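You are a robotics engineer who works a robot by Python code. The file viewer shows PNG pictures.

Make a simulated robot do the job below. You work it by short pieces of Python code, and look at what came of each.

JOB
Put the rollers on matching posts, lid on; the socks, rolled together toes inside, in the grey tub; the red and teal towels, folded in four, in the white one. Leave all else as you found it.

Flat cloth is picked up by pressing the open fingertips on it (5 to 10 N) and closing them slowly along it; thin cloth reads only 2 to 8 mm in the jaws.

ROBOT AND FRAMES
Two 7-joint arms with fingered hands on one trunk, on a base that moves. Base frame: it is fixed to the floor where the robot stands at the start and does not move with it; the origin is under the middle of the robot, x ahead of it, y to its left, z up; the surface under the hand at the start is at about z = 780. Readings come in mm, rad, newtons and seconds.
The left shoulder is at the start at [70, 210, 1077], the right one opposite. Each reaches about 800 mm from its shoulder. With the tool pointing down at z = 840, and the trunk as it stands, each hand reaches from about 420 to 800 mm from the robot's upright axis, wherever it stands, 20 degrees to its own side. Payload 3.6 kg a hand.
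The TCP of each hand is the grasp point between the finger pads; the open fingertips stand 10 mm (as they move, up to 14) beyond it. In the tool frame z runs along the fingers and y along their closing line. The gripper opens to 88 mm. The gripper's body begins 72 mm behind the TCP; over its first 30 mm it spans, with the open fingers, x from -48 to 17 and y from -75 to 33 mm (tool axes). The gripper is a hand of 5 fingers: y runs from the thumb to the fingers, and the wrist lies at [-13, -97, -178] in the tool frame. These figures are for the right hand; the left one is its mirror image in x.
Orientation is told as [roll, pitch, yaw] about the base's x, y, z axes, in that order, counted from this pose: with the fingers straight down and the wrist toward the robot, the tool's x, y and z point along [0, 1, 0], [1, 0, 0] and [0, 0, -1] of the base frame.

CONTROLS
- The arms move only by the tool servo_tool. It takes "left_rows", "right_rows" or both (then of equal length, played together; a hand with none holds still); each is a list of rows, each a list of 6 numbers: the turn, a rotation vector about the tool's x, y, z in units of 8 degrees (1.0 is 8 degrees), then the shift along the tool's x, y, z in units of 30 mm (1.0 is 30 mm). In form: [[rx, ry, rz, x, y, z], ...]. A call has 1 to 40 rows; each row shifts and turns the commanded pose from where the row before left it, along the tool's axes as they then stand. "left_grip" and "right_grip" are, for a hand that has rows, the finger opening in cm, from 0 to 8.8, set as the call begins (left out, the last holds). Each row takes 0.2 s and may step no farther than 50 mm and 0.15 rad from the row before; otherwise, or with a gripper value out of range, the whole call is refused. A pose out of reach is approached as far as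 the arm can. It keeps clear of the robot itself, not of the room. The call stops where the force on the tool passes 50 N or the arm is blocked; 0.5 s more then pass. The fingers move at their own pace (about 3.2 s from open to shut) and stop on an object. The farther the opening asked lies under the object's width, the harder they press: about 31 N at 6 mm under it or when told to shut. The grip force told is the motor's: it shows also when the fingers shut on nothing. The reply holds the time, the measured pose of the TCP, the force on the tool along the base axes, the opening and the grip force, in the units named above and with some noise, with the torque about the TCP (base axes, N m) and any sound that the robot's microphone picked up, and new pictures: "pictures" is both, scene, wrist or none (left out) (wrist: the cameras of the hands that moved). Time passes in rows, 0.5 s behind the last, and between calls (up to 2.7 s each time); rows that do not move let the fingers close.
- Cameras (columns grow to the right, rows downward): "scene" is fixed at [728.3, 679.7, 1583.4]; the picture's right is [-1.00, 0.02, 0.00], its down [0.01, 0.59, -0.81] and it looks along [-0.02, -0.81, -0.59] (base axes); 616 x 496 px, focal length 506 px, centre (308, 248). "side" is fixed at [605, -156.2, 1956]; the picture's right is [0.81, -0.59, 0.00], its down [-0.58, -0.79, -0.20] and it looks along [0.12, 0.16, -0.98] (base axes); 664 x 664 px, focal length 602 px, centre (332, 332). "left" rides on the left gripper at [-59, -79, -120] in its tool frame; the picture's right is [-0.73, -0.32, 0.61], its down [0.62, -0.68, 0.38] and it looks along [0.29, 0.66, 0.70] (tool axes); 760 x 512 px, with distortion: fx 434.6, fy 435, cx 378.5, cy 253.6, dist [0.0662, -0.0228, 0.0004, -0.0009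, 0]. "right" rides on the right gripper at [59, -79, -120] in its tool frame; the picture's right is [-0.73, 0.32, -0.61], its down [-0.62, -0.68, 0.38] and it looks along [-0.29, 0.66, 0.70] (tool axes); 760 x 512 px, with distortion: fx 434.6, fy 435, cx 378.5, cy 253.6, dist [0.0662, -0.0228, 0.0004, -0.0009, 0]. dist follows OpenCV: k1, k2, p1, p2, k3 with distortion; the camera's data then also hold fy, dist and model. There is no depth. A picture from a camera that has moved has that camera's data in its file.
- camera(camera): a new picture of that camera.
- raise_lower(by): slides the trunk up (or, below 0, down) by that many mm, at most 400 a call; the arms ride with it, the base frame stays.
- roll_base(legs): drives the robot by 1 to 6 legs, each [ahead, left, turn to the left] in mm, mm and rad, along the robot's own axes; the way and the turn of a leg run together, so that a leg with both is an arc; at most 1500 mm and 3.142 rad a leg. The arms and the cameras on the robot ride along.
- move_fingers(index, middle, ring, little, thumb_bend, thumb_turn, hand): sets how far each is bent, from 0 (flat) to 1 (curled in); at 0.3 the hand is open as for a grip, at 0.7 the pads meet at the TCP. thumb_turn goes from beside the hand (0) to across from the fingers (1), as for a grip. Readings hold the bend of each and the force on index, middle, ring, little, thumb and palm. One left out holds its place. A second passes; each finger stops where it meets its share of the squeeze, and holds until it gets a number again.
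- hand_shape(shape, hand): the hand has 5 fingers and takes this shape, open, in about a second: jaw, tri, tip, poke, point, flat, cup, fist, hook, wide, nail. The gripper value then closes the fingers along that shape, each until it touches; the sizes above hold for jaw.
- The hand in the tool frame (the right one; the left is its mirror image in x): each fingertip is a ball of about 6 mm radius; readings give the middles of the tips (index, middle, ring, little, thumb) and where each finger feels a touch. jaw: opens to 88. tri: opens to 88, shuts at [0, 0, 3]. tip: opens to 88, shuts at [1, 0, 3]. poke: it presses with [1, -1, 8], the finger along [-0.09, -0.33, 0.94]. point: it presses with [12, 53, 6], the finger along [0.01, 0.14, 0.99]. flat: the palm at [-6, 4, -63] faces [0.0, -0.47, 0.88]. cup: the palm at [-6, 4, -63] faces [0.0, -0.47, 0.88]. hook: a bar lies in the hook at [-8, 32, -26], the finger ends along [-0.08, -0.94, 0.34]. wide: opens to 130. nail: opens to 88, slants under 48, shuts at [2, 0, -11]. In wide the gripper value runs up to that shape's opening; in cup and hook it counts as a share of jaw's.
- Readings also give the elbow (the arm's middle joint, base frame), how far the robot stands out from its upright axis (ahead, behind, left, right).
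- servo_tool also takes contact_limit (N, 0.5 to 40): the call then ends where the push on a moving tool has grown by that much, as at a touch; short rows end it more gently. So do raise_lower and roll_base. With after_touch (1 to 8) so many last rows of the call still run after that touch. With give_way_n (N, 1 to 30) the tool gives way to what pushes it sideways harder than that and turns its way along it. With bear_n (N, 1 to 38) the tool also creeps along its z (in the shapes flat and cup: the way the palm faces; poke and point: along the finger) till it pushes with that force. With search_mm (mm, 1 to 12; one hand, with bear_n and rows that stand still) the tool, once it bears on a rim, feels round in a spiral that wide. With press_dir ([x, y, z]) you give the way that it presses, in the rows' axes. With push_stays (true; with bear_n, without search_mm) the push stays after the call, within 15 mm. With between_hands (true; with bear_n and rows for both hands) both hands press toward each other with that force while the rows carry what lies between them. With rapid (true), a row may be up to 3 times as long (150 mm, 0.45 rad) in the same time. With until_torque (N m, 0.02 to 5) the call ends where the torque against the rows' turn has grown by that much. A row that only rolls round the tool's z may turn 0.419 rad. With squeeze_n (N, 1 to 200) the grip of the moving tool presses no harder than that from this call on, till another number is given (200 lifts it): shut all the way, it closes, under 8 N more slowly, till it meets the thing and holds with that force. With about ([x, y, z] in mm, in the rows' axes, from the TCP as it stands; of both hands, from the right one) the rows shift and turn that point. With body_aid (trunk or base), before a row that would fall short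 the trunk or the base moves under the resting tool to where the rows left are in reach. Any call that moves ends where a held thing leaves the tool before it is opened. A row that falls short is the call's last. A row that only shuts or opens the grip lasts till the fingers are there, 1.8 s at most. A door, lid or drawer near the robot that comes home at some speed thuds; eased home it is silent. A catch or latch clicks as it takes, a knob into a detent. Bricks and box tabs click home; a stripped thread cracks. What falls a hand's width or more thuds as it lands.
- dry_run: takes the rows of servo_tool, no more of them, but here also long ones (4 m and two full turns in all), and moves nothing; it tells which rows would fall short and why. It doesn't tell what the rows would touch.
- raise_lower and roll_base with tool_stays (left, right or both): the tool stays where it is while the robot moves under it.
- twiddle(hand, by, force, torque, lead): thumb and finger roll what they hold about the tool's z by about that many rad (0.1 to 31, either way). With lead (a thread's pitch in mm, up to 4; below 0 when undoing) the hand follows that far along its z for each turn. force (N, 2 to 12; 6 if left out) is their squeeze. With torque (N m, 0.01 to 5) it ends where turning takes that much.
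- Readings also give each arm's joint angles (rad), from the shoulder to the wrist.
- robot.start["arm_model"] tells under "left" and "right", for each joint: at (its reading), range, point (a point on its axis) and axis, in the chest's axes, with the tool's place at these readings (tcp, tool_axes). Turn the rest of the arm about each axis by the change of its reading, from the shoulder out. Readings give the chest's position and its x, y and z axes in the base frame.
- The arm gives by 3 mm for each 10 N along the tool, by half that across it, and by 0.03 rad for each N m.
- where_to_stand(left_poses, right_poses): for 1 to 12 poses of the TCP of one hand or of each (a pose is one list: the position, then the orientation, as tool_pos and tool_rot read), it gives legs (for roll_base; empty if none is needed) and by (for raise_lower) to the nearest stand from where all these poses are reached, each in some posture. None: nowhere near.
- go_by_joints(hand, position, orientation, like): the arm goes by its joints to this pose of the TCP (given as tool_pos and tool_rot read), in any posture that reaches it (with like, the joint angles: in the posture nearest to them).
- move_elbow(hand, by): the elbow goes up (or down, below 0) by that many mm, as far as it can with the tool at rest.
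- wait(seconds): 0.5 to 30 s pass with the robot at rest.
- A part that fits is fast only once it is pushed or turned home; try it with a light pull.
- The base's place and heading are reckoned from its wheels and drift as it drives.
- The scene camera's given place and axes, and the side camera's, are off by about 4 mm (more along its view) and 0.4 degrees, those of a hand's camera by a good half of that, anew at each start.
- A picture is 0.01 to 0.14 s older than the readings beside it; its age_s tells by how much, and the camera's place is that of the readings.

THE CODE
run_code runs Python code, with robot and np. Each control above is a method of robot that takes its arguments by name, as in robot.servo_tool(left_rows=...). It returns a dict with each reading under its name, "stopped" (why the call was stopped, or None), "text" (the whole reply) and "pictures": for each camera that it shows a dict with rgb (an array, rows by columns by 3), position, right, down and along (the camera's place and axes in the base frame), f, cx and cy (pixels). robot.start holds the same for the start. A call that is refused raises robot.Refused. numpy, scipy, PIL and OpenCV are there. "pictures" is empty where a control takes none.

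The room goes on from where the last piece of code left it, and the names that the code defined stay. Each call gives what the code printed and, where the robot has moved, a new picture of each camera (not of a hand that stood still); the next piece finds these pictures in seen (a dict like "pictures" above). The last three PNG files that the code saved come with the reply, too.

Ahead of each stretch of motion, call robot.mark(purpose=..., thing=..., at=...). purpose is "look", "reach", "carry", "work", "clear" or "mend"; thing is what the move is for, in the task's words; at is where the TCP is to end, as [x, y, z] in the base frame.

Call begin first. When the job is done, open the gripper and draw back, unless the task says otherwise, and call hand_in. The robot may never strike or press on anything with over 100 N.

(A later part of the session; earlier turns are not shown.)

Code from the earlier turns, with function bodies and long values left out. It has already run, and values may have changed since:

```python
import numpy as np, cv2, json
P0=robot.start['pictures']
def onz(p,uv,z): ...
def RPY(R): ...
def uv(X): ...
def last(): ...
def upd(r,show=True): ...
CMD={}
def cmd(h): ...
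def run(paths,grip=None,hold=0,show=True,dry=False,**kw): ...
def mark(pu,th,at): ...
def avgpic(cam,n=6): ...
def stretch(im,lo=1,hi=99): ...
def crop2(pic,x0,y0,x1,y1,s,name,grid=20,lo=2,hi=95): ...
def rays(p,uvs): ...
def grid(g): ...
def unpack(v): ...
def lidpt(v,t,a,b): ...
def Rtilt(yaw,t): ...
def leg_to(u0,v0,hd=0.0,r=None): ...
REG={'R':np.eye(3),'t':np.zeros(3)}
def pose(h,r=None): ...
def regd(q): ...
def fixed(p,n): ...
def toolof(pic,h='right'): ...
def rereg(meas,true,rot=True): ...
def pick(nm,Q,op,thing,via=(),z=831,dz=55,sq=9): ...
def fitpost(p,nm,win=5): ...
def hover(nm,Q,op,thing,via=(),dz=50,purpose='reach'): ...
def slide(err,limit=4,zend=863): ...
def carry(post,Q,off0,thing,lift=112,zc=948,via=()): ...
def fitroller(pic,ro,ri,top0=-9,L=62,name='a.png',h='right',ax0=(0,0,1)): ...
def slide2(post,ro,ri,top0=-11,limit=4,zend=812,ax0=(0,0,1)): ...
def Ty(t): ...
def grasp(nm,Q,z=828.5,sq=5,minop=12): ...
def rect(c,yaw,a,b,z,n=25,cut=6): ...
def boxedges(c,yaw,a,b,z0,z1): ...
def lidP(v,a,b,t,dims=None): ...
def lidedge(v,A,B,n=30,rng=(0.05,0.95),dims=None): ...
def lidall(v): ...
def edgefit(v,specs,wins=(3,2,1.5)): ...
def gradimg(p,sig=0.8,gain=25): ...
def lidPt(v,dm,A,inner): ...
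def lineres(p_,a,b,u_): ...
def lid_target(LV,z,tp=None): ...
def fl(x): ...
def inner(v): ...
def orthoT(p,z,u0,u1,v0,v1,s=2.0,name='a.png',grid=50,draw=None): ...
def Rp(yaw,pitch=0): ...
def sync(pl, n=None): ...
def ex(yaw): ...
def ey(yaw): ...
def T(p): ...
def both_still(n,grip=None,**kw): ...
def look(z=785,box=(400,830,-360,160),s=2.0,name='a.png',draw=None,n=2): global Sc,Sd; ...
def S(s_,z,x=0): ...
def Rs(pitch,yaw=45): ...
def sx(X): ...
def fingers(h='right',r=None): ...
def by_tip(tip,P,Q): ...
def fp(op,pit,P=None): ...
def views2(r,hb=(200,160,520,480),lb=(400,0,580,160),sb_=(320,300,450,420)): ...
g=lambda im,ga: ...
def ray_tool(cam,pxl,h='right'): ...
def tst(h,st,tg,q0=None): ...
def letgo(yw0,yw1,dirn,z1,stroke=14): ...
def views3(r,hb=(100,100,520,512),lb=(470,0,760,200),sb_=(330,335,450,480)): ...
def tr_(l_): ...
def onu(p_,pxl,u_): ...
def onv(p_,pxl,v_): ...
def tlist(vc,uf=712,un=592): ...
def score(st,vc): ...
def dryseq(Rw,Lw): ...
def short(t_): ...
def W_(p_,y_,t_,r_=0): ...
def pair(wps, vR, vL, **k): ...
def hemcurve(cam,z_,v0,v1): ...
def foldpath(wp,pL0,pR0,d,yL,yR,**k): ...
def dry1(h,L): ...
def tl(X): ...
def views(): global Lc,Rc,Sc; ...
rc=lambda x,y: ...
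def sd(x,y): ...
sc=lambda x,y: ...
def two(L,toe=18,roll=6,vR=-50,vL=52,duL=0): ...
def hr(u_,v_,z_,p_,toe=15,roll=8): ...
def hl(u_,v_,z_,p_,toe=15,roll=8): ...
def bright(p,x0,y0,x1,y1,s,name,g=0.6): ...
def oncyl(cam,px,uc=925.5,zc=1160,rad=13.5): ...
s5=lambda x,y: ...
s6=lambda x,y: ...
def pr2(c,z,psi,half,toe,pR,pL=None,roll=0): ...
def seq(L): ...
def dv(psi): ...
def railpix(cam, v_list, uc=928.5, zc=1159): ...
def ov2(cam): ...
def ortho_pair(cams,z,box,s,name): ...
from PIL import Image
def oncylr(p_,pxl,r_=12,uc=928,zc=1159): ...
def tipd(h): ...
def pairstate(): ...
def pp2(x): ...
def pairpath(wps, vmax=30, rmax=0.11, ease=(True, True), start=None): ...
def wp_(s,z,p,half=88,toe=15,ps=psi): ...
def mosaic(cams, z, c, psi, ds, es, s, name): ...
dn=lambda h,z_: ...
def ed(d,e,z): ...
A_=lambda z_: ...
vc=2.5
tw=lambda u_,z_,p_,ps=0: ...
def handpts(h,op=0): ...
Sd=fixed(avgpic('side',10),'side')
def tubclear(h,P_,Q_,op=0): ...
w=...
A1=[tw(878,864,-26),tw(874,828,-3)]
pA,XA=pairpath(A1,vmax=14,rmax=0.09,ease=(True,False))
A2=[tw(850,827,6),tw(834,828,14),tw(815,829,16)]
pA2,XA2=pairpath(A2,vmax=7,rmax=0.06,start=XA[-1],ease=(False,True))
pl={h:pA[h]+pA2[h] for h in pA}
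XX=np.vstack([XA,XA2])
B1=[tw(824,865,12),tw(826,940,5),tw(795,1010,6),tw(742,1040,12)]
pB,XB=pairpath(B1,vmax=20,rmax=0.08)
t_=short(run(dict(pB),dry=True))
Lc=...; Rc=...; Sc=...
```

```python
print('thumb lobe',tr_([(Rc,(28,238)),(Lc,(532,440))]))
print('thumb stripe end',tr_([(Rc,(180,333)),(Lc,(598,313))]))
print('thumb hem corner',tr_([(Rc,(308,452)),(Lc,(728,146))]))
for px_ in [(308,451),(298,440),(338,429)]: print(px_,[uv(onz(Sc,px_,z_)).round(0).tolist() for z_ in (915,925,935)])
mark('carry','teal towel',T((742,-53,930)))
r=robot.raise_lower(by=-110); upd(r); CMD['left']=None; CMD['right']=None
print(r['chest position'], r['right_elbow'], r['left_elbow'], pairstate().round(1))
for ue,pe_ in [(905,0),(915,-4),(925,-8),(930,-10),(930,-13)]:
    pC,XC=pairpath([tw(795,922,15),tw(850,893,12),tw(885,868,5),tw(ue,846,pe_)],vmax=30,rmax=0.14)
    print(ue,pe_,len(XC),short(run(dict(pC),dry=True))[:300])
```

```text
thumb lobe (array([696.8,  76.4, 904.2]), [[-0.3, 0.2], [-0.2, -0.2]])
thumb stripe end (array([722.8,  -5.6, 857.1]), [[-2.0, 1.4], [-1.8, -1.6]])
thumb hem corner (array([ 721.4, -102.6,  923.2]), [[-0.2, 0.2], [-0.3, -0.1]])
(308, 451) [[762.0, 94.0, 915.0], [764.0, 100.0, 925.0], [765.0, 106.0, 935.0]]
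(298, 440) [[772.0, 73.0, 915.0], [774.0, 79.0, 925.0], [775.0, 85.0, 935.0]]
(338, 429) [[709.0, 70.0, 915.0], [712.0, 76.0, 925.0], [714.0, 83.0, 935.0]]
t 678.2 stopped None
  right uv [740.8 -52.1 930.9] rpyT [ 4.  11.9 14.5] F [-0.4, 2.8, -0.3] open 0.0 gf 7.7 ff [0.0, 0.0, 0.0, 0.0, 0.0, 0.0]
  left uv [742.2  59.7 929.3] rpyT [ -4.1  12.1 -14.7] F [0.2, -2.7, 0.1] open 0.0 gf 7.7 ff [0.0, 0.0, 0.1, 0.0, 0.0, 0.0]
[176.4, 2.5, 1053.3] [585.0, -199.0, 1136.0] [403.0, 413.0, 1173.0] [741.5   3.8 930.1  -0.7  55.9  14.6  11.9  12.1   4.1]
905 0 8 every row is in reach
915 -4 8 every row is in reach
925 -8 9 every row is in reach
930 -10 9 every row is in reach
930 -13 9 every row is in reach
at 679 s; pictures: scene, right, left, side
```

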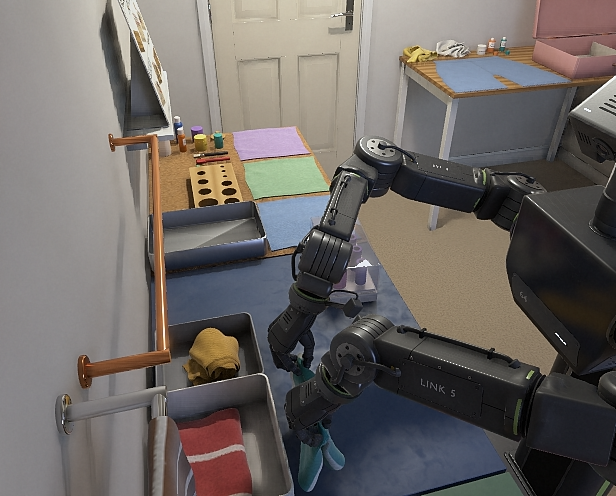

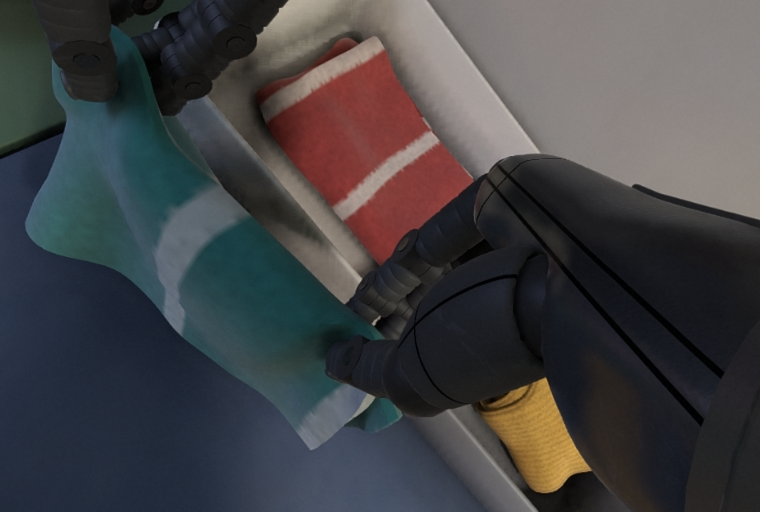

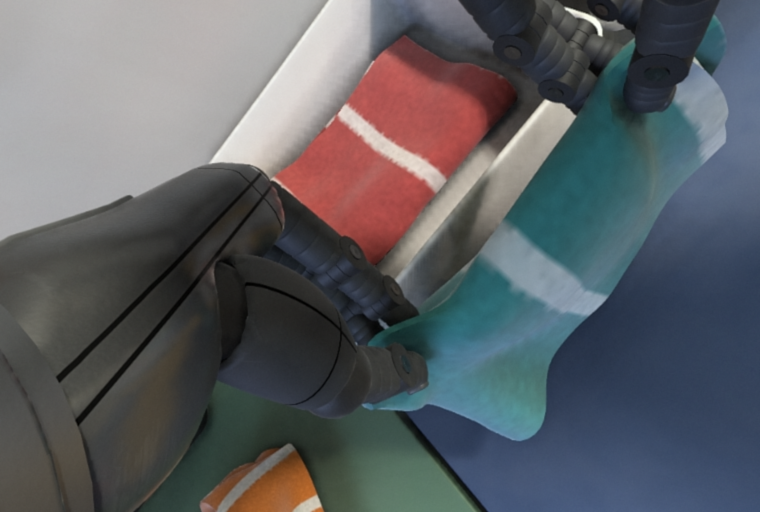

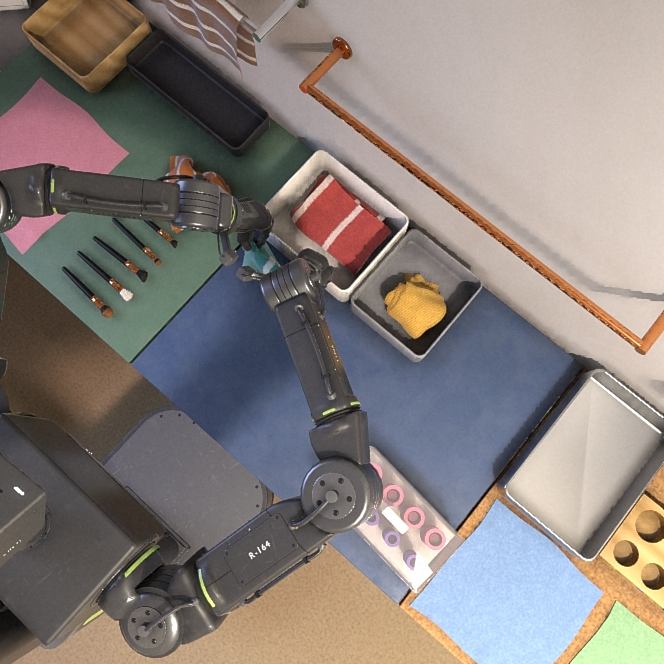

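```python
h2=55.3
pC,XC=pairpath([tw(795,921,14),tw(845,892,12),tw(882,867,6),tw(906,850,-1),tw(924,843,-7)],vmax=12,rmax=0.06)
t_=short(run(dict(pC),dry=True)); print(len(XC),t_)
print([ (XC[i].round(0)[[0,2,6]].tolist(),[tubclear(h,*pC[h][i])[0] for h in ('right','left')]) for i in range(0,len(XC),2)])
if t_.startswith('every row') and min(tubclear(h,*q)[0] for h in pC for q in pC[h])>5:
    mark('carry','teal towel',pC['right'][-1][0])
    r=run(pC,None)
    print({h:tipd(h) for h in ('right','left')}, r['right_elbow'], r['left_elbow'])
    Lc=fixed(avgpic('left',3),'left'); Rc=fixed(avgpic('right',3),'right'); Sc=fixed(avgpic('scene',6),'scene')
    look(810,(760,1020,-140,160),3,'a.png',n=8); crop2(Sc,160,350,310,496,6,'b.png',grid=20,lo=1,hi=99)
```

```text
19 every row is in reach
[([747.0, 930.0, 12.0], [68.6, 68.1]), ([770.0, 927.0, 13.0], [58.8, 58.8]), ([792.0, 922.0, 14.0], [54.0, 54.0]), ([813.0, 913.0, 14.0], [51.7, 51.7]), ([833.0, 900.0, 13.0], [44.2, 44.2]), ([852.0, 888.0, 11.0], [35.3, 35.8]), ([871.0, 875.0, 8.0], [24.7, 25.3]), ([890.0, 861.0, 4.0], [16.6, 17.5]), ([909.0, 848.0, -2.0], [15.1, 16.1]), ([924.0, 843.0, -7.0], [15.0, 16.0])]
  err right [ 2.2  1.8 -1.7] [-0.1  0.2  0.4] rows 19
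  err left [ 0.3 -0.1 -0.4] [-0.1  0.1 -0.4] rows 19
t 684.1 stopped None
  right uv [926.6 -51.6 841.3] rpyT [ 4.  -6.8 15.4] F [-1.3, 0.1, 0.5] open 0.3 gf 7.4 ff [0.0, 0.0, 0.0, 0.0, 0.1, 0.0]
  left uv [924.3  57.7 842.6] rpyT [ -4.1  -6.9 -15.4] F [-1.0, -0.4, 0.2] open 0.0 gf 8.4 ff [0.1, 0.0, 0.1, 0.0, 0.0, 0.1]
  >> ["left joints allow a turn about the tool's z of: [0.175, -0.873]", "right joints allow a turn about the tool's z of: [0.349, 0.0]"]
{'right': [15.4, 14.8, 7.8], 'left': [18.0, 19.6, 10.1]} [567.0, -58.0, 1030.0] [479.0, 336.0, 1059.0]
at 684 s; pictures: scene, right, left, side, a.png, b.png
```

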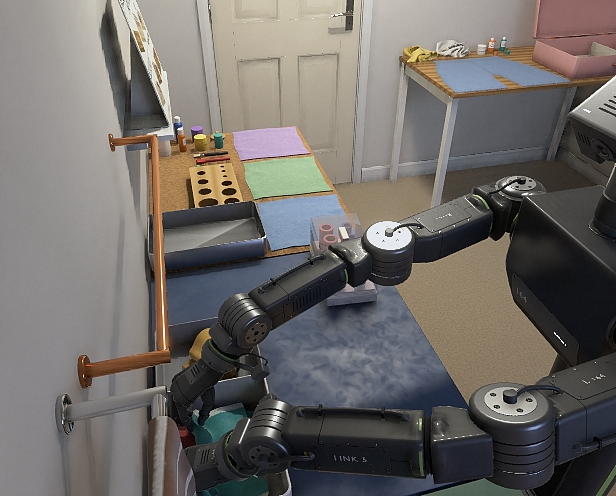

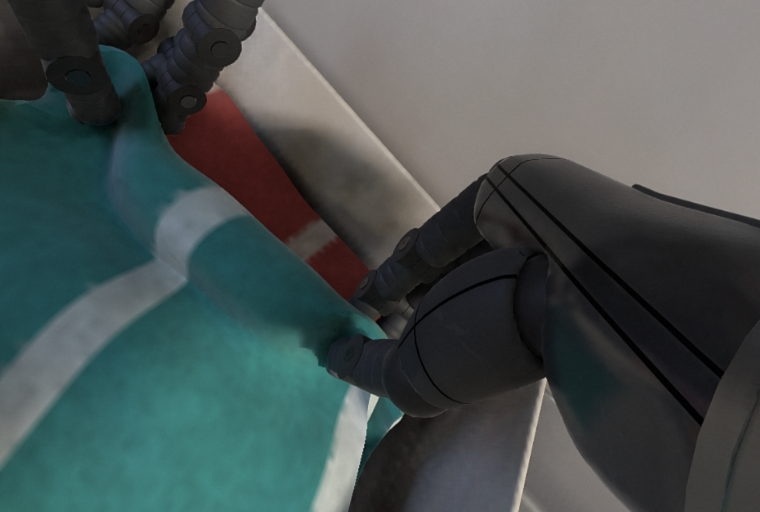

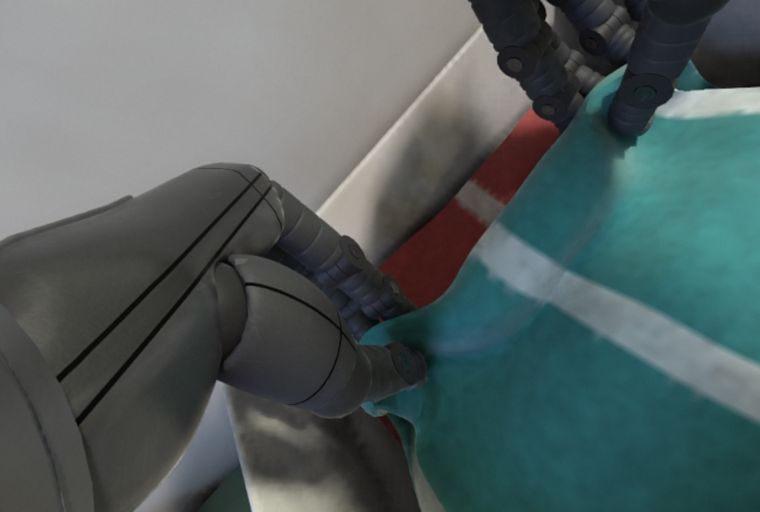

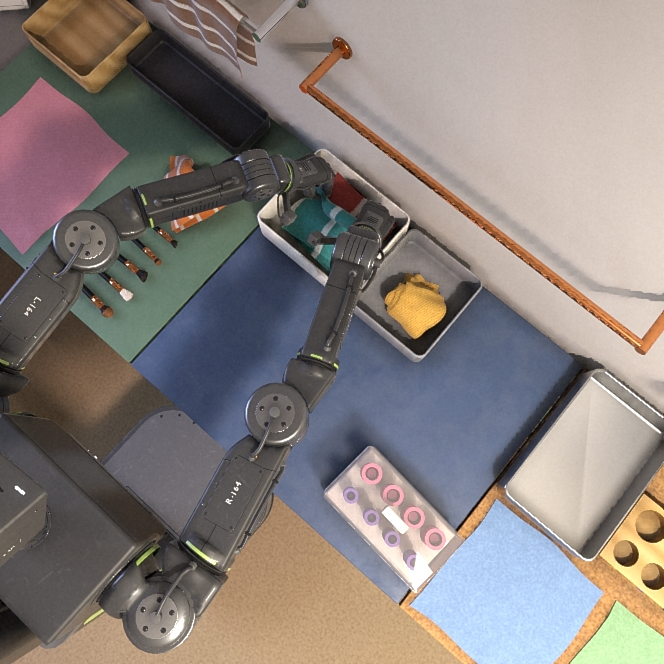

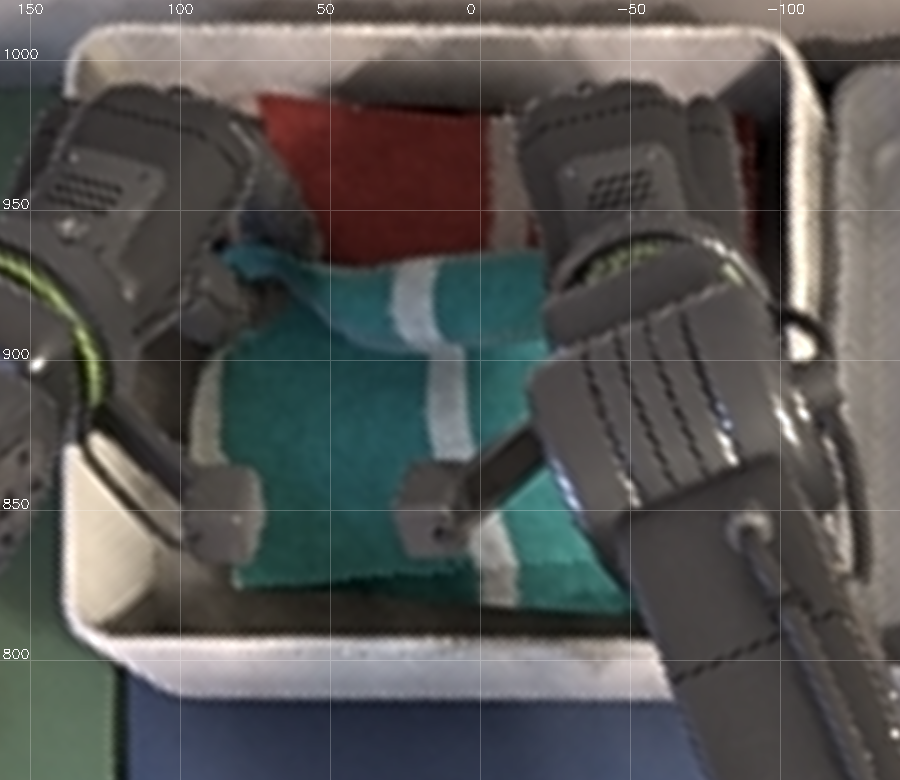

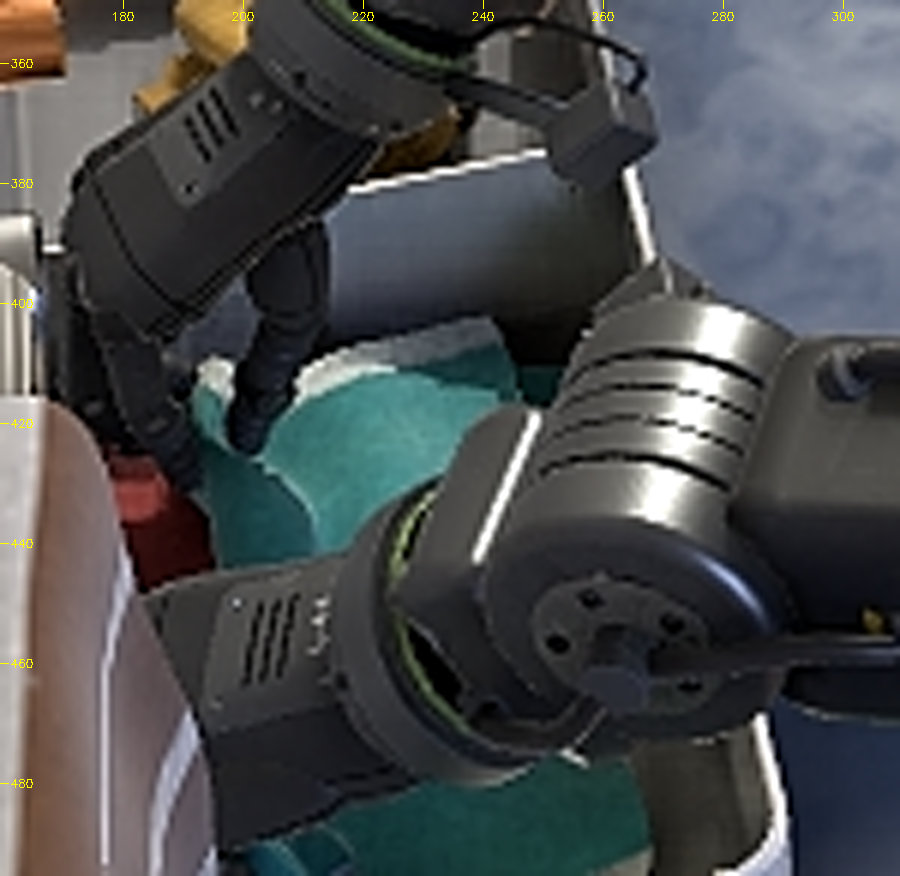

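```python
TUB=[796,987,-109,115]
pD,XD=pairpath([tw(935,854,-13)],vmax=3.5,rmax=0.03)
pD={h:[cmd(h)]+pD[h]+[pD[h][-1]]*2 for h in pD}
t_=short(run(dict(pD),dry=True)); print(len(pD['right']),t_,[tubclear(h,*pD[h][-1],54) for h in pD])
if t_.startswith('every row'):
    mark('clear','teal towel',pD['right'][-1][0])
    r=run(pD,54)
    Lc=fixed(avgpic('left',3),'left'); Rc=fixed(avgpic('right',3),'right'); Sc=fixed(avgpic('scene',6),'scene')
    look(810,(760,1020,-140,160),3,'a.png',n=8); crop2(Sc,160,350,310,496,6,'b.png',grid=20,lo=1,hi=99)
```

```text
9 every row is in reach [(11.8, [978.0, -87.0, 869.0]), (11.8, [978.0, 92.0, 869.0])]
  err right [ 0.4  1.4 -1.7] [-0.   0.1  0.3] rows 9
  err left [ 0.3 -0.6 -1.6] [-0.1 -0.1  0.1] rows 9
t 688.1 stopped None
  right uv [935.7 -51.5 852.3] rpyT [  4.  -12.9  15.3] F [-0.4, -0.1, -0.1] open 55.4 gf 0.1 ff [0.1, 0.0, 0.0, 0.0, 0.0, 0.0]
  left uv [935.2  57.1 852.4] rpyT [ -4.1 -13.1 -14.9] F [-0.3, -0.5, -0.7] open 53.1 gf 0.0 ff [0.1, 0.0, 0.0, 0.0, 0.0, 0.1]
  >> ["left joints allow a turn about the tool's z of: [0.0, 0.0]", "right joints allow a turn about the tool's z of: [0.524, 0.0]"]
at 688 s; pictures: scene, right, left, side, a.png, b.png
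```

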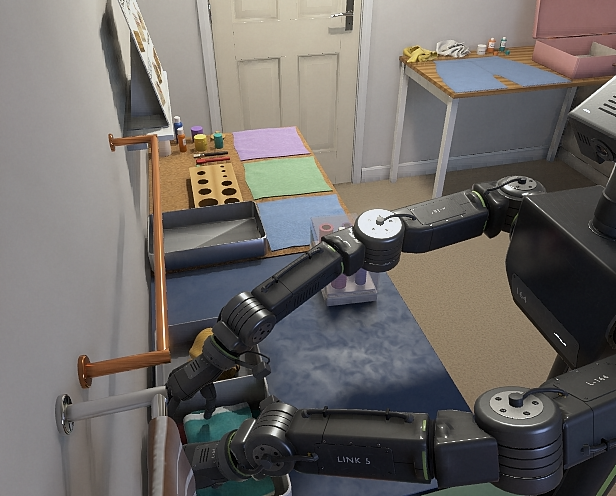

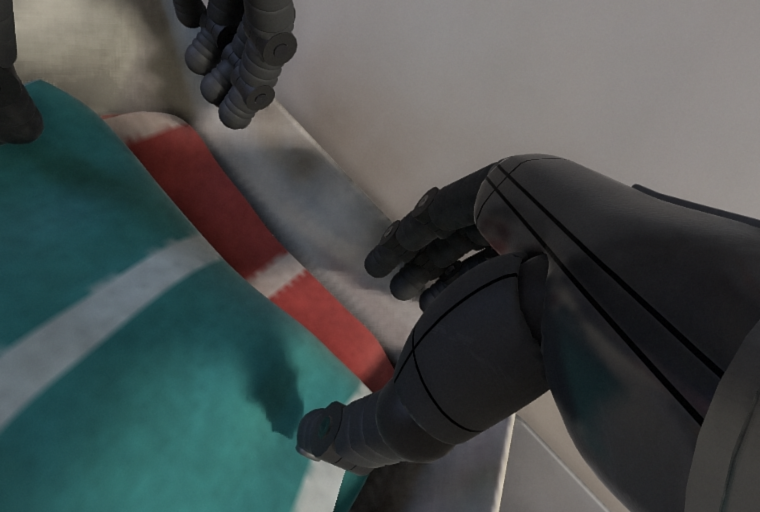

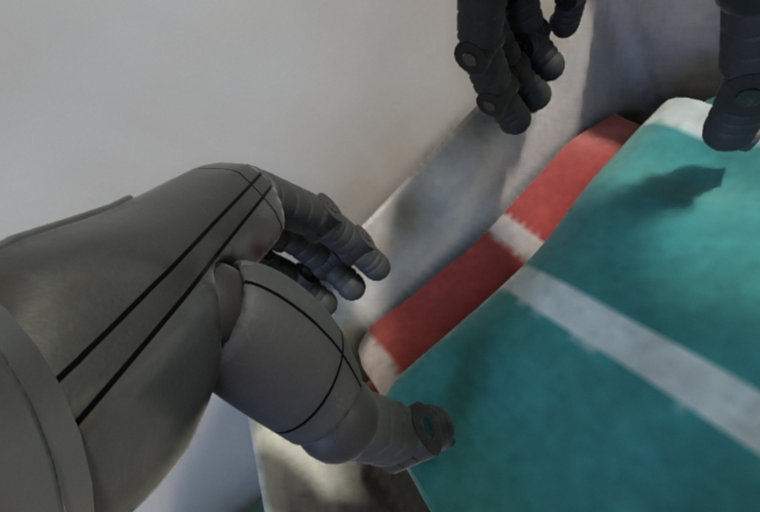

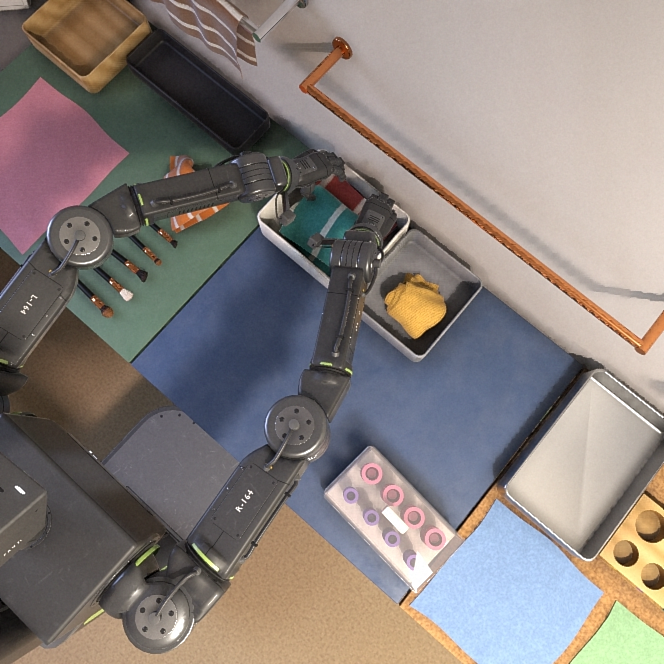

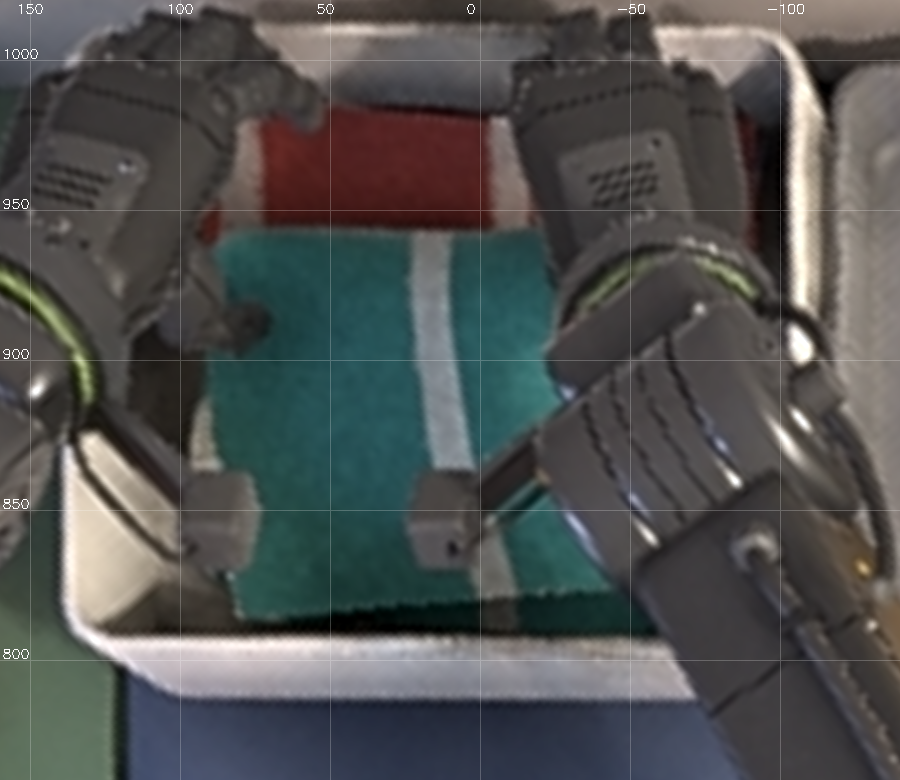

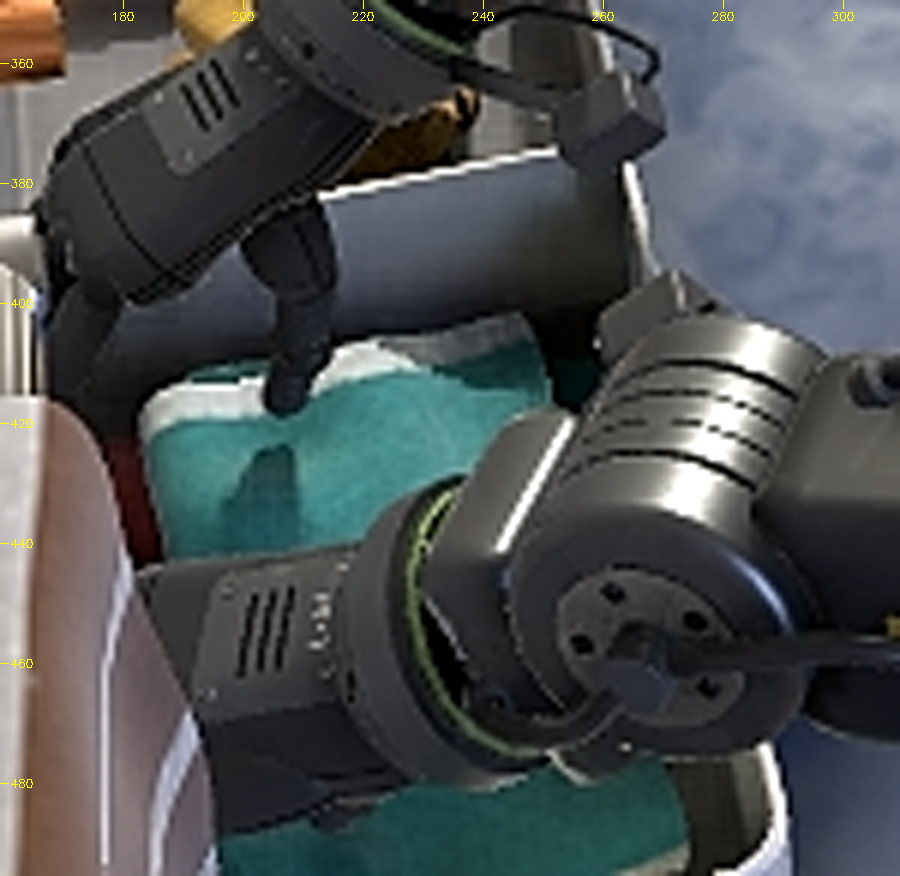

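```python
pE,XE=pairpath([(925,vc,890,0,57,15,-10,-10,4),(835,vc,925,0,80,12,8,8,3)],vmax=18,rmax=0.08)
t_=short(run(dict(pE),dry=True)); print(len(XE),t_,[min(tubclear(h,*q,54)[0] for q in pE[h]) for h in pE])
if t_.startswith('every row'):
    mark('clear','teal towel',pE['right'][-1][0])
    r=run(pE,None)
    Lc=fixed(avgpic('left',4),'left'); Rc=fixed(avgpic('right',4),'right'); Sc=fixed(avgpic('scene',6),'scene')
    look(810,(760,1020,-140,160),3,'a.png',n=8); bright(Rc,0,0,560,512,2,'b.png',0.5); bright(Lc,200,0,760,512,2,'c.png',0.5)
```

```text
9 every row is in reach [16.0, 16.0]
  err right [ 0.7  1.2 -1.6] [-0.1  0.1  0.2] rows 9
  err left [-0.7 -0.8 -1. ] [ 0.   0.1 -0.1] rows 9
t 691.3 stopped None
  right uv [835.9 -76.5 923.4] rpyT [ 3.   8.1 12.2] F [-0.2, 0.6, -0.1] open 55.4 gf 0.0 ff [0.0, 0.0, 0.1, 0.0, 0.0, 0.1]
  left uv [834.2  81.9 924. ] rpyT [ -3.    8.1 -12.1] F [0.2, 0.1, -0.2] open 53.1 gf 0.0 ff [0.0, 0.0, 0.0, 0.1, 0.0, 0.0]
  >> ["left joints allow a turn about the tool's z of: [0.873, -1.047]", "right joints allow a turn about the tool's z of: [0.873, -0.873]"]
at 691 s; pictures: scene, right, left, side, a.png, b.png, c.png
```

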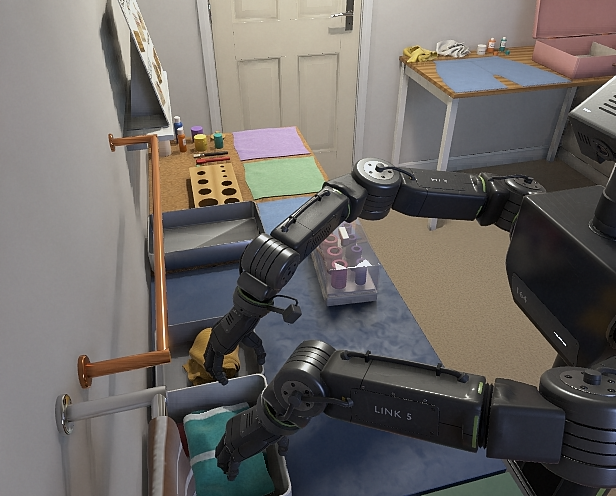

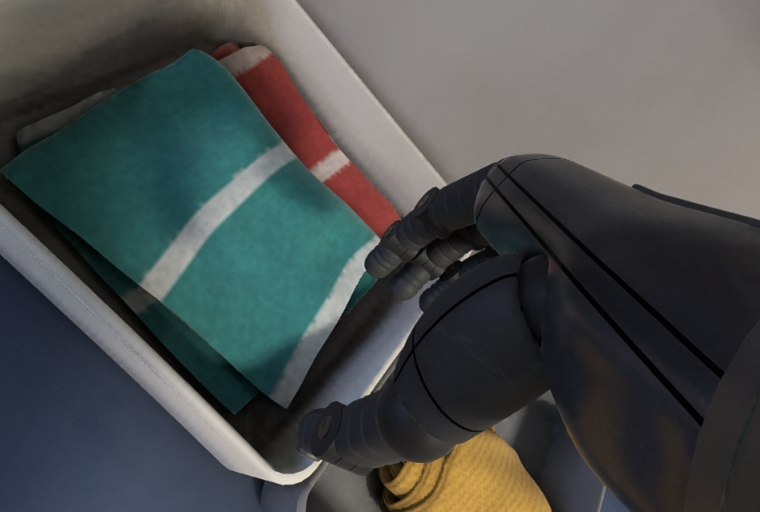

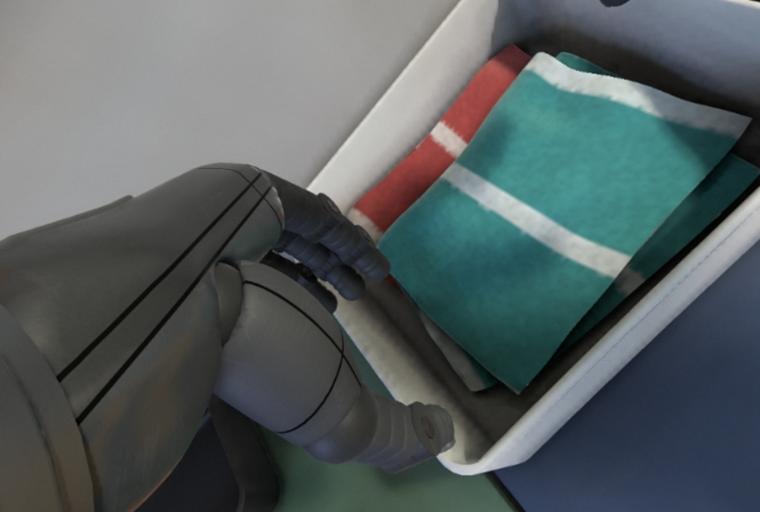

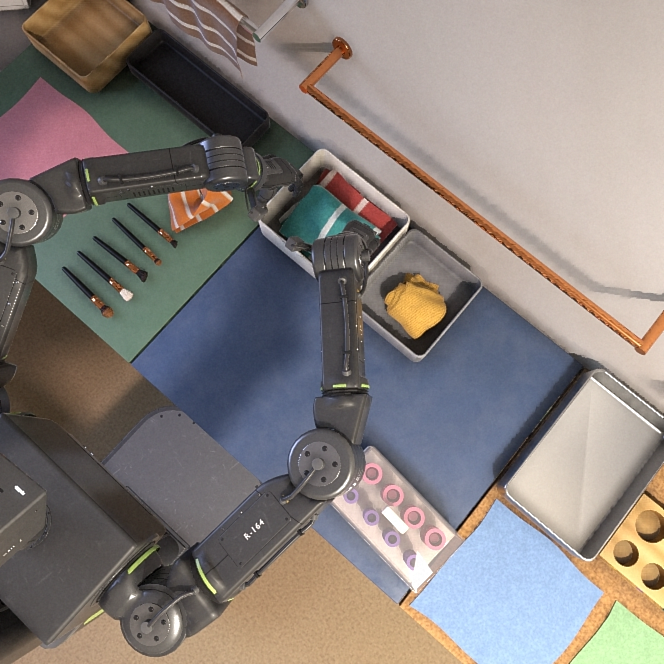

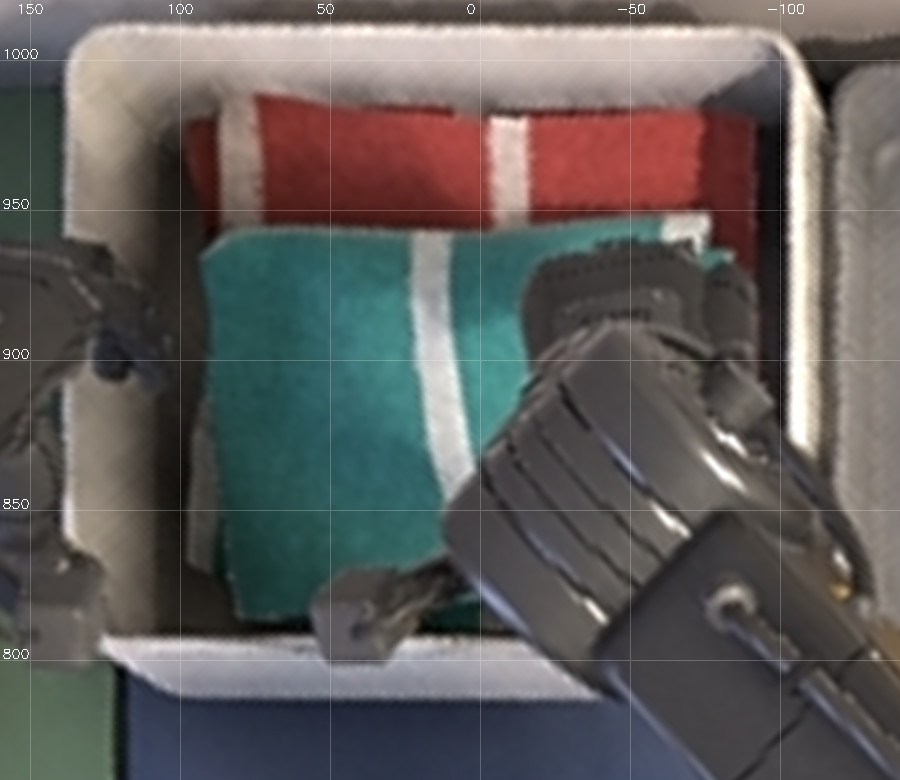

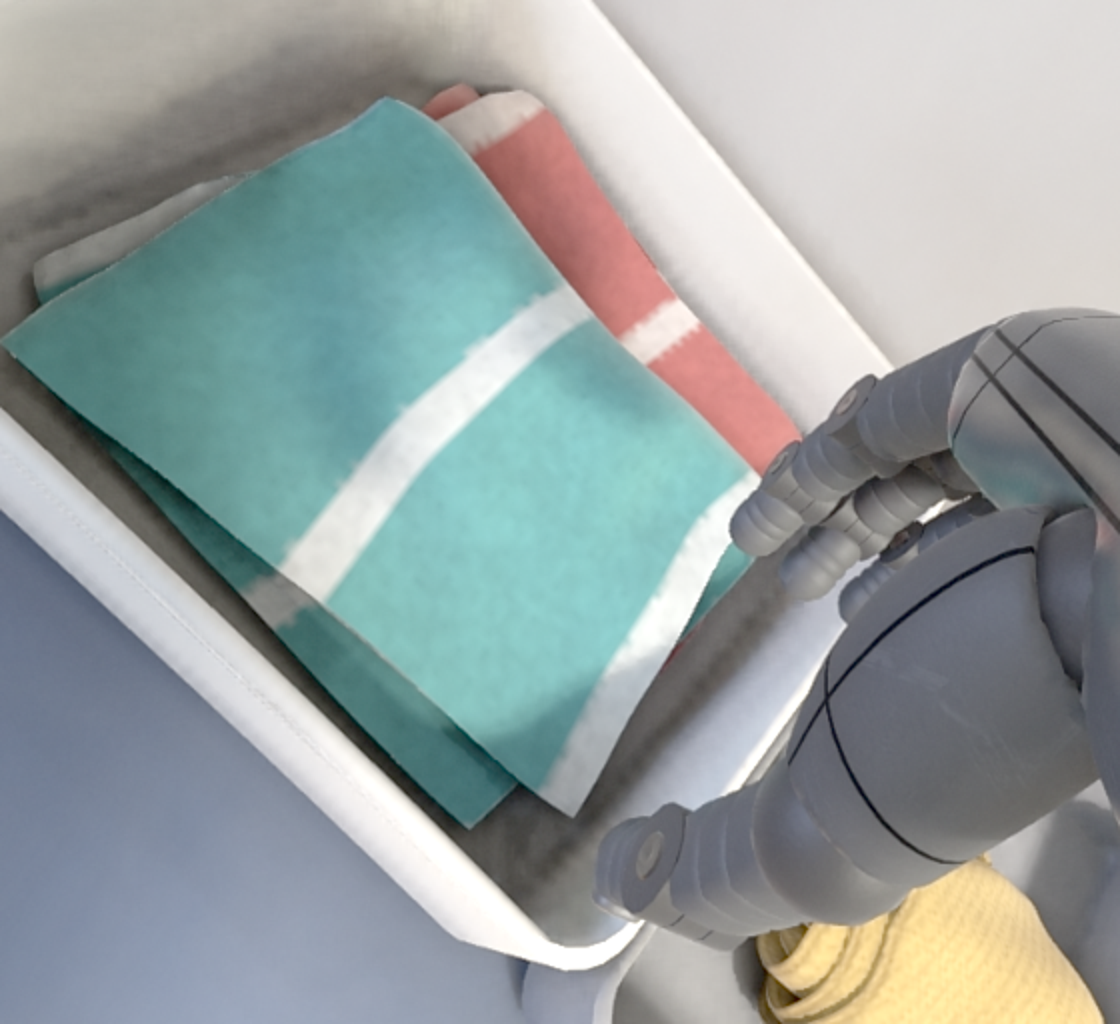

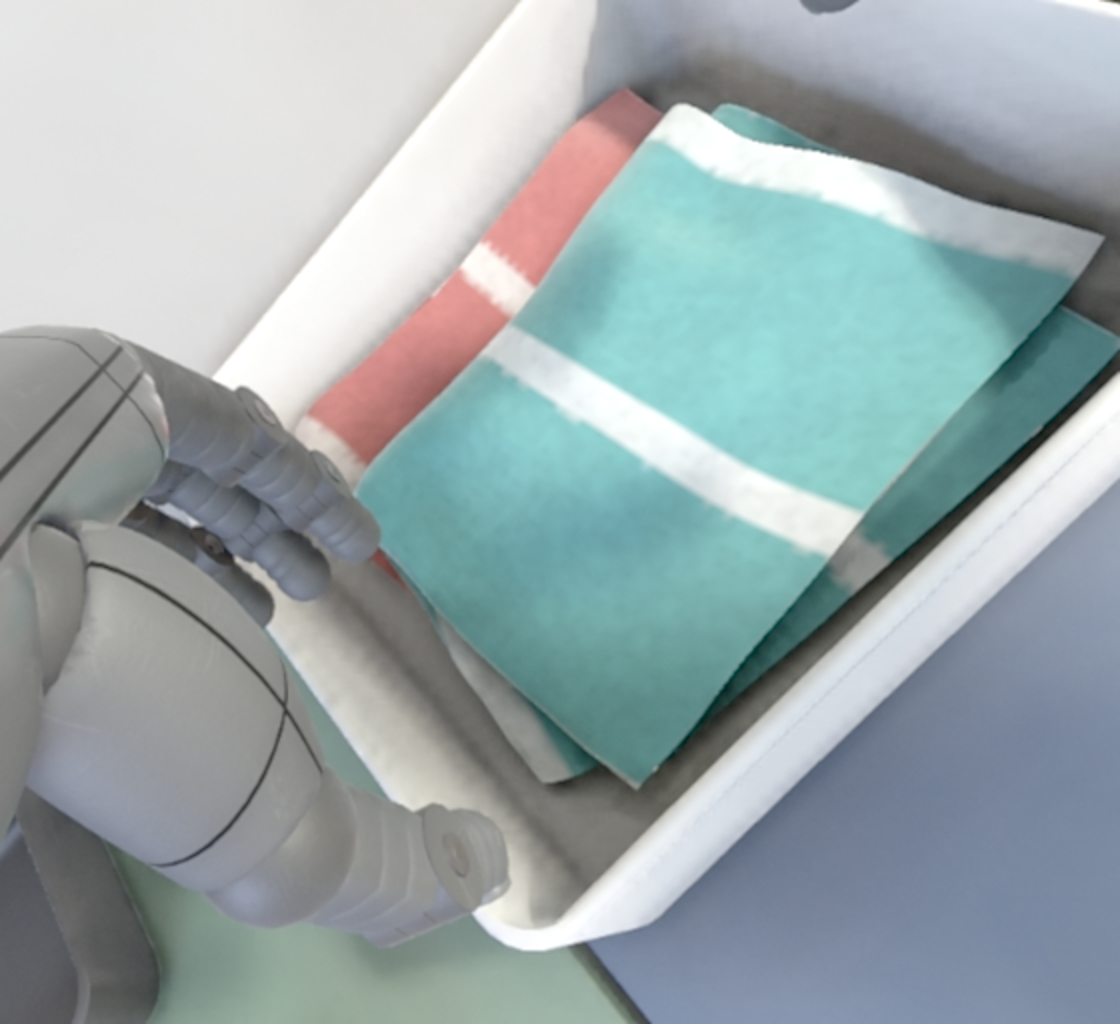

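```python
print('top outer hem corner',tr_([(Rc,(287,408.5)),(Lc,(752,118.5))]))
print('top inner hem corner',tr_([(Rc,(235,414)),(Lc,(761,171))]))
print('F1 top corner',tr_([(Rc,(1,171)),(Lc,(519,394))]))
print('F1 bottom corner',tr_([(Rc,(17,135)),(Lc,(474,391))]))
print('F1/F2 corner',tr_([(Rc,(193,49)),(Lc,(378,247))]))
print('top stripe end',tr_([(Rc,(161,303)),(Lc,(631,257))]),'inner stripe end',tr_([(Rc,(139,314)),(Lc,(644,279))]))
print('stripe at fold',tr_([(Rc,(295,158)),(Lc,(457,163))]))
print('red stripe far end',tr_([(Rc,(350,161)),(Lc,(442,121))]))
ortho_pair([Sd,Lc,Rc],805,(780,1010,-125,130),2.6,'a.png')
```

```text
top outer hem corner (array([ 833.2, -104.8,  794.8]), [[-0.5, 0.6], [-0.8, -0.4]])
top inner hem corner (array([813.5, -85.6, 788.3]), [[-0.3, 0.3], [-0.5, -0.2]])
F1 top corner (array([817.1,  83. , 796.2]), [[-1.4, 0.8], [-0.9, -0.9]])
F1 bottom corner (array([839.5, 104.9, 779.5]), [[0.1, -0.1], [0.1, 0.1]])
F1/F2 corner (array([916. ,  75.2, 850.8]), [[2.2, -2.2], [2.2, 1.7]])
top stripe end (array([825.6, -13.4, 795.9]), [[0.1, -0.1], [0.1, 0.1]]) inner stripe end (array([816.1,  -9.8, 784.6]), [[-0.6, 0.5], [-0.6, -0.4]])
stripe at fold (array([934.4,   3.9, 825.9]), [[-0.7, 0.6], [-0.6, -0.6]])
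red stripe far end (array([982.4, -17.1, 809.3]), [[-0.7, 0.6], [-0.6, -0.6]])
at 691 s; pictures: a.png
```

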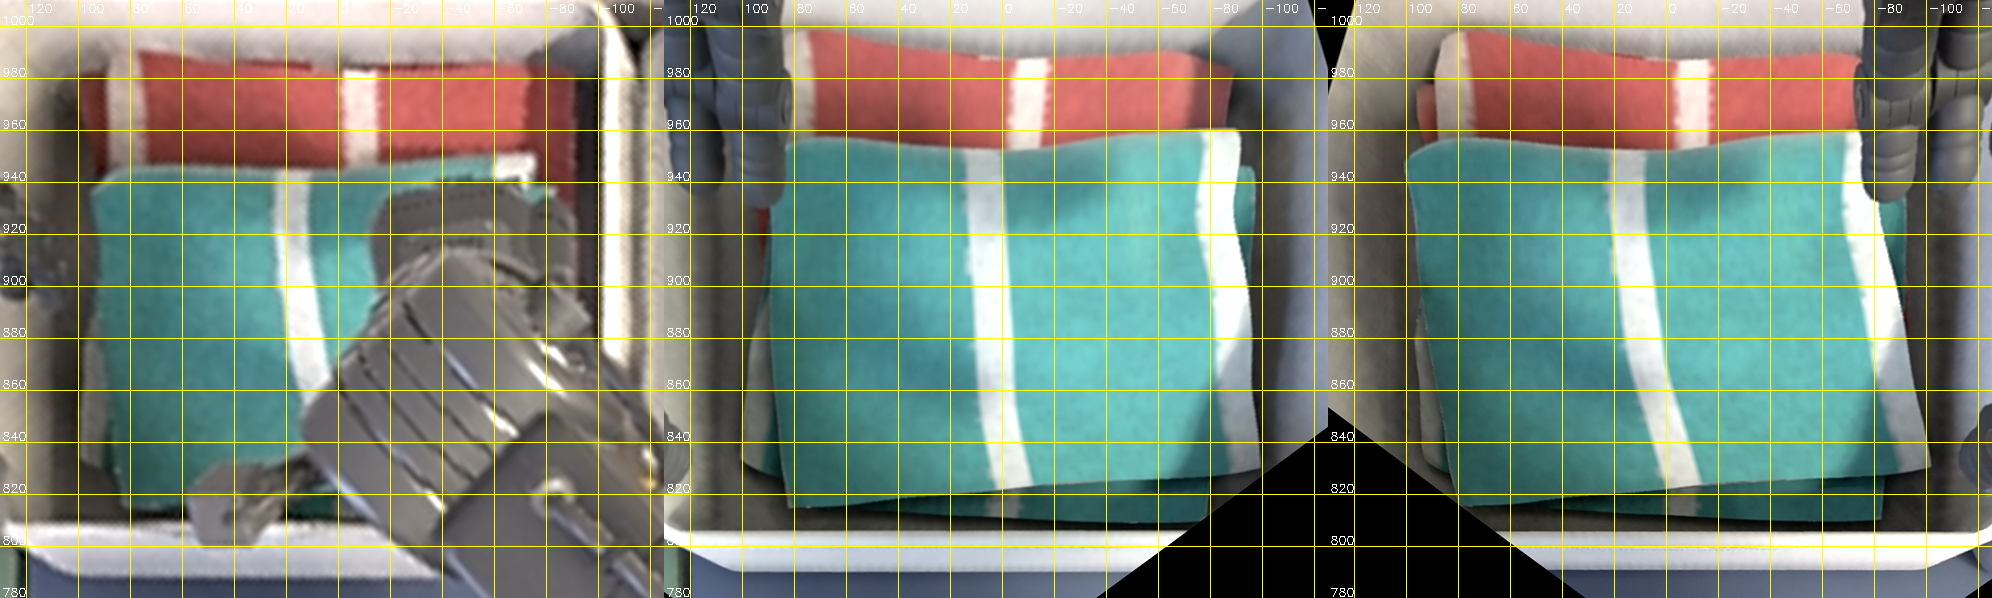

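```python
pF,XF=pairpath([(760,0,990,0,110,8,4,4,2),(620,-20,1030,0,170,0,0,0,0)],vmax=34,rmax=0.1)
t_=short(run(dict(pF),dry=True)); print(len(XF),t_)
if t_.startswith('every row'):
    mark('clear','teal towel',pF['right'][-1][0])
    r=run(pF,80)
    print(r['right_elbow'],r['left_elbow'])
    Sc=fixed(avgpic('scene',8),'scene'); Sd=fixed(avgpic('side',8),'side')
    orthoT(Sd,810,760,1020,-320,160,3,'a.png',grid=0)
    crop2(Sc,150,190,400,496,3.5,'b.png',grid=0,lo=1,hi=99) if False else bright(Sc,150,190,400,496,3.5,'b.png',0.8)
    a_=np.clip(P0['side']['rgb'] if 'side' in P0 else P0['pictures']['side']['rgb'],0,255).astype(np.uint8)
    Image.fromarray(np.hstack([a_,np.clip(Sd['rgb'],0,255).astype(np.uint8)])).save('c.png')
```

```text
10 every row is in reach
  err right [ 1.5  0.6 -1.5] [ 0.3 -0.2  0.3] rows 10
  err left [-0.3  0.1 -0.8] [ 0.  -0.1 -0.4] rows 10
t 693.9 stopped None
  right uv [ 621.6 -189.7 1028.5] rpyT [ 0.2 -0.2  0.3] F [-0.1, 0.4, 0.1] open 80.5 gf 0.0 ff [0.0, 0.0, 0.0, 0.0, 0.1, 0.0]
  left uv [ 619.8  150.2 1029.2] rpyT [ 0.  -0.1 -0.4] F [0.0, 0.1, 0.0] open 79.2 gf 0.0 ff [0.0, 0.1, 0.0, 0.1, 0.0, 0.0]
  >> ["left joints allow a turn about the tool's z of: [1.92, -1.222]", "right joints allow a turn about the tool's z of: [1.222, -1.92]"]
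[479.0, -356.0, 1227.0] [253.0, 481.0, 1209.0]
at 694 s; pictures: scene, right, left, side, a.png, b.png, c.png
```

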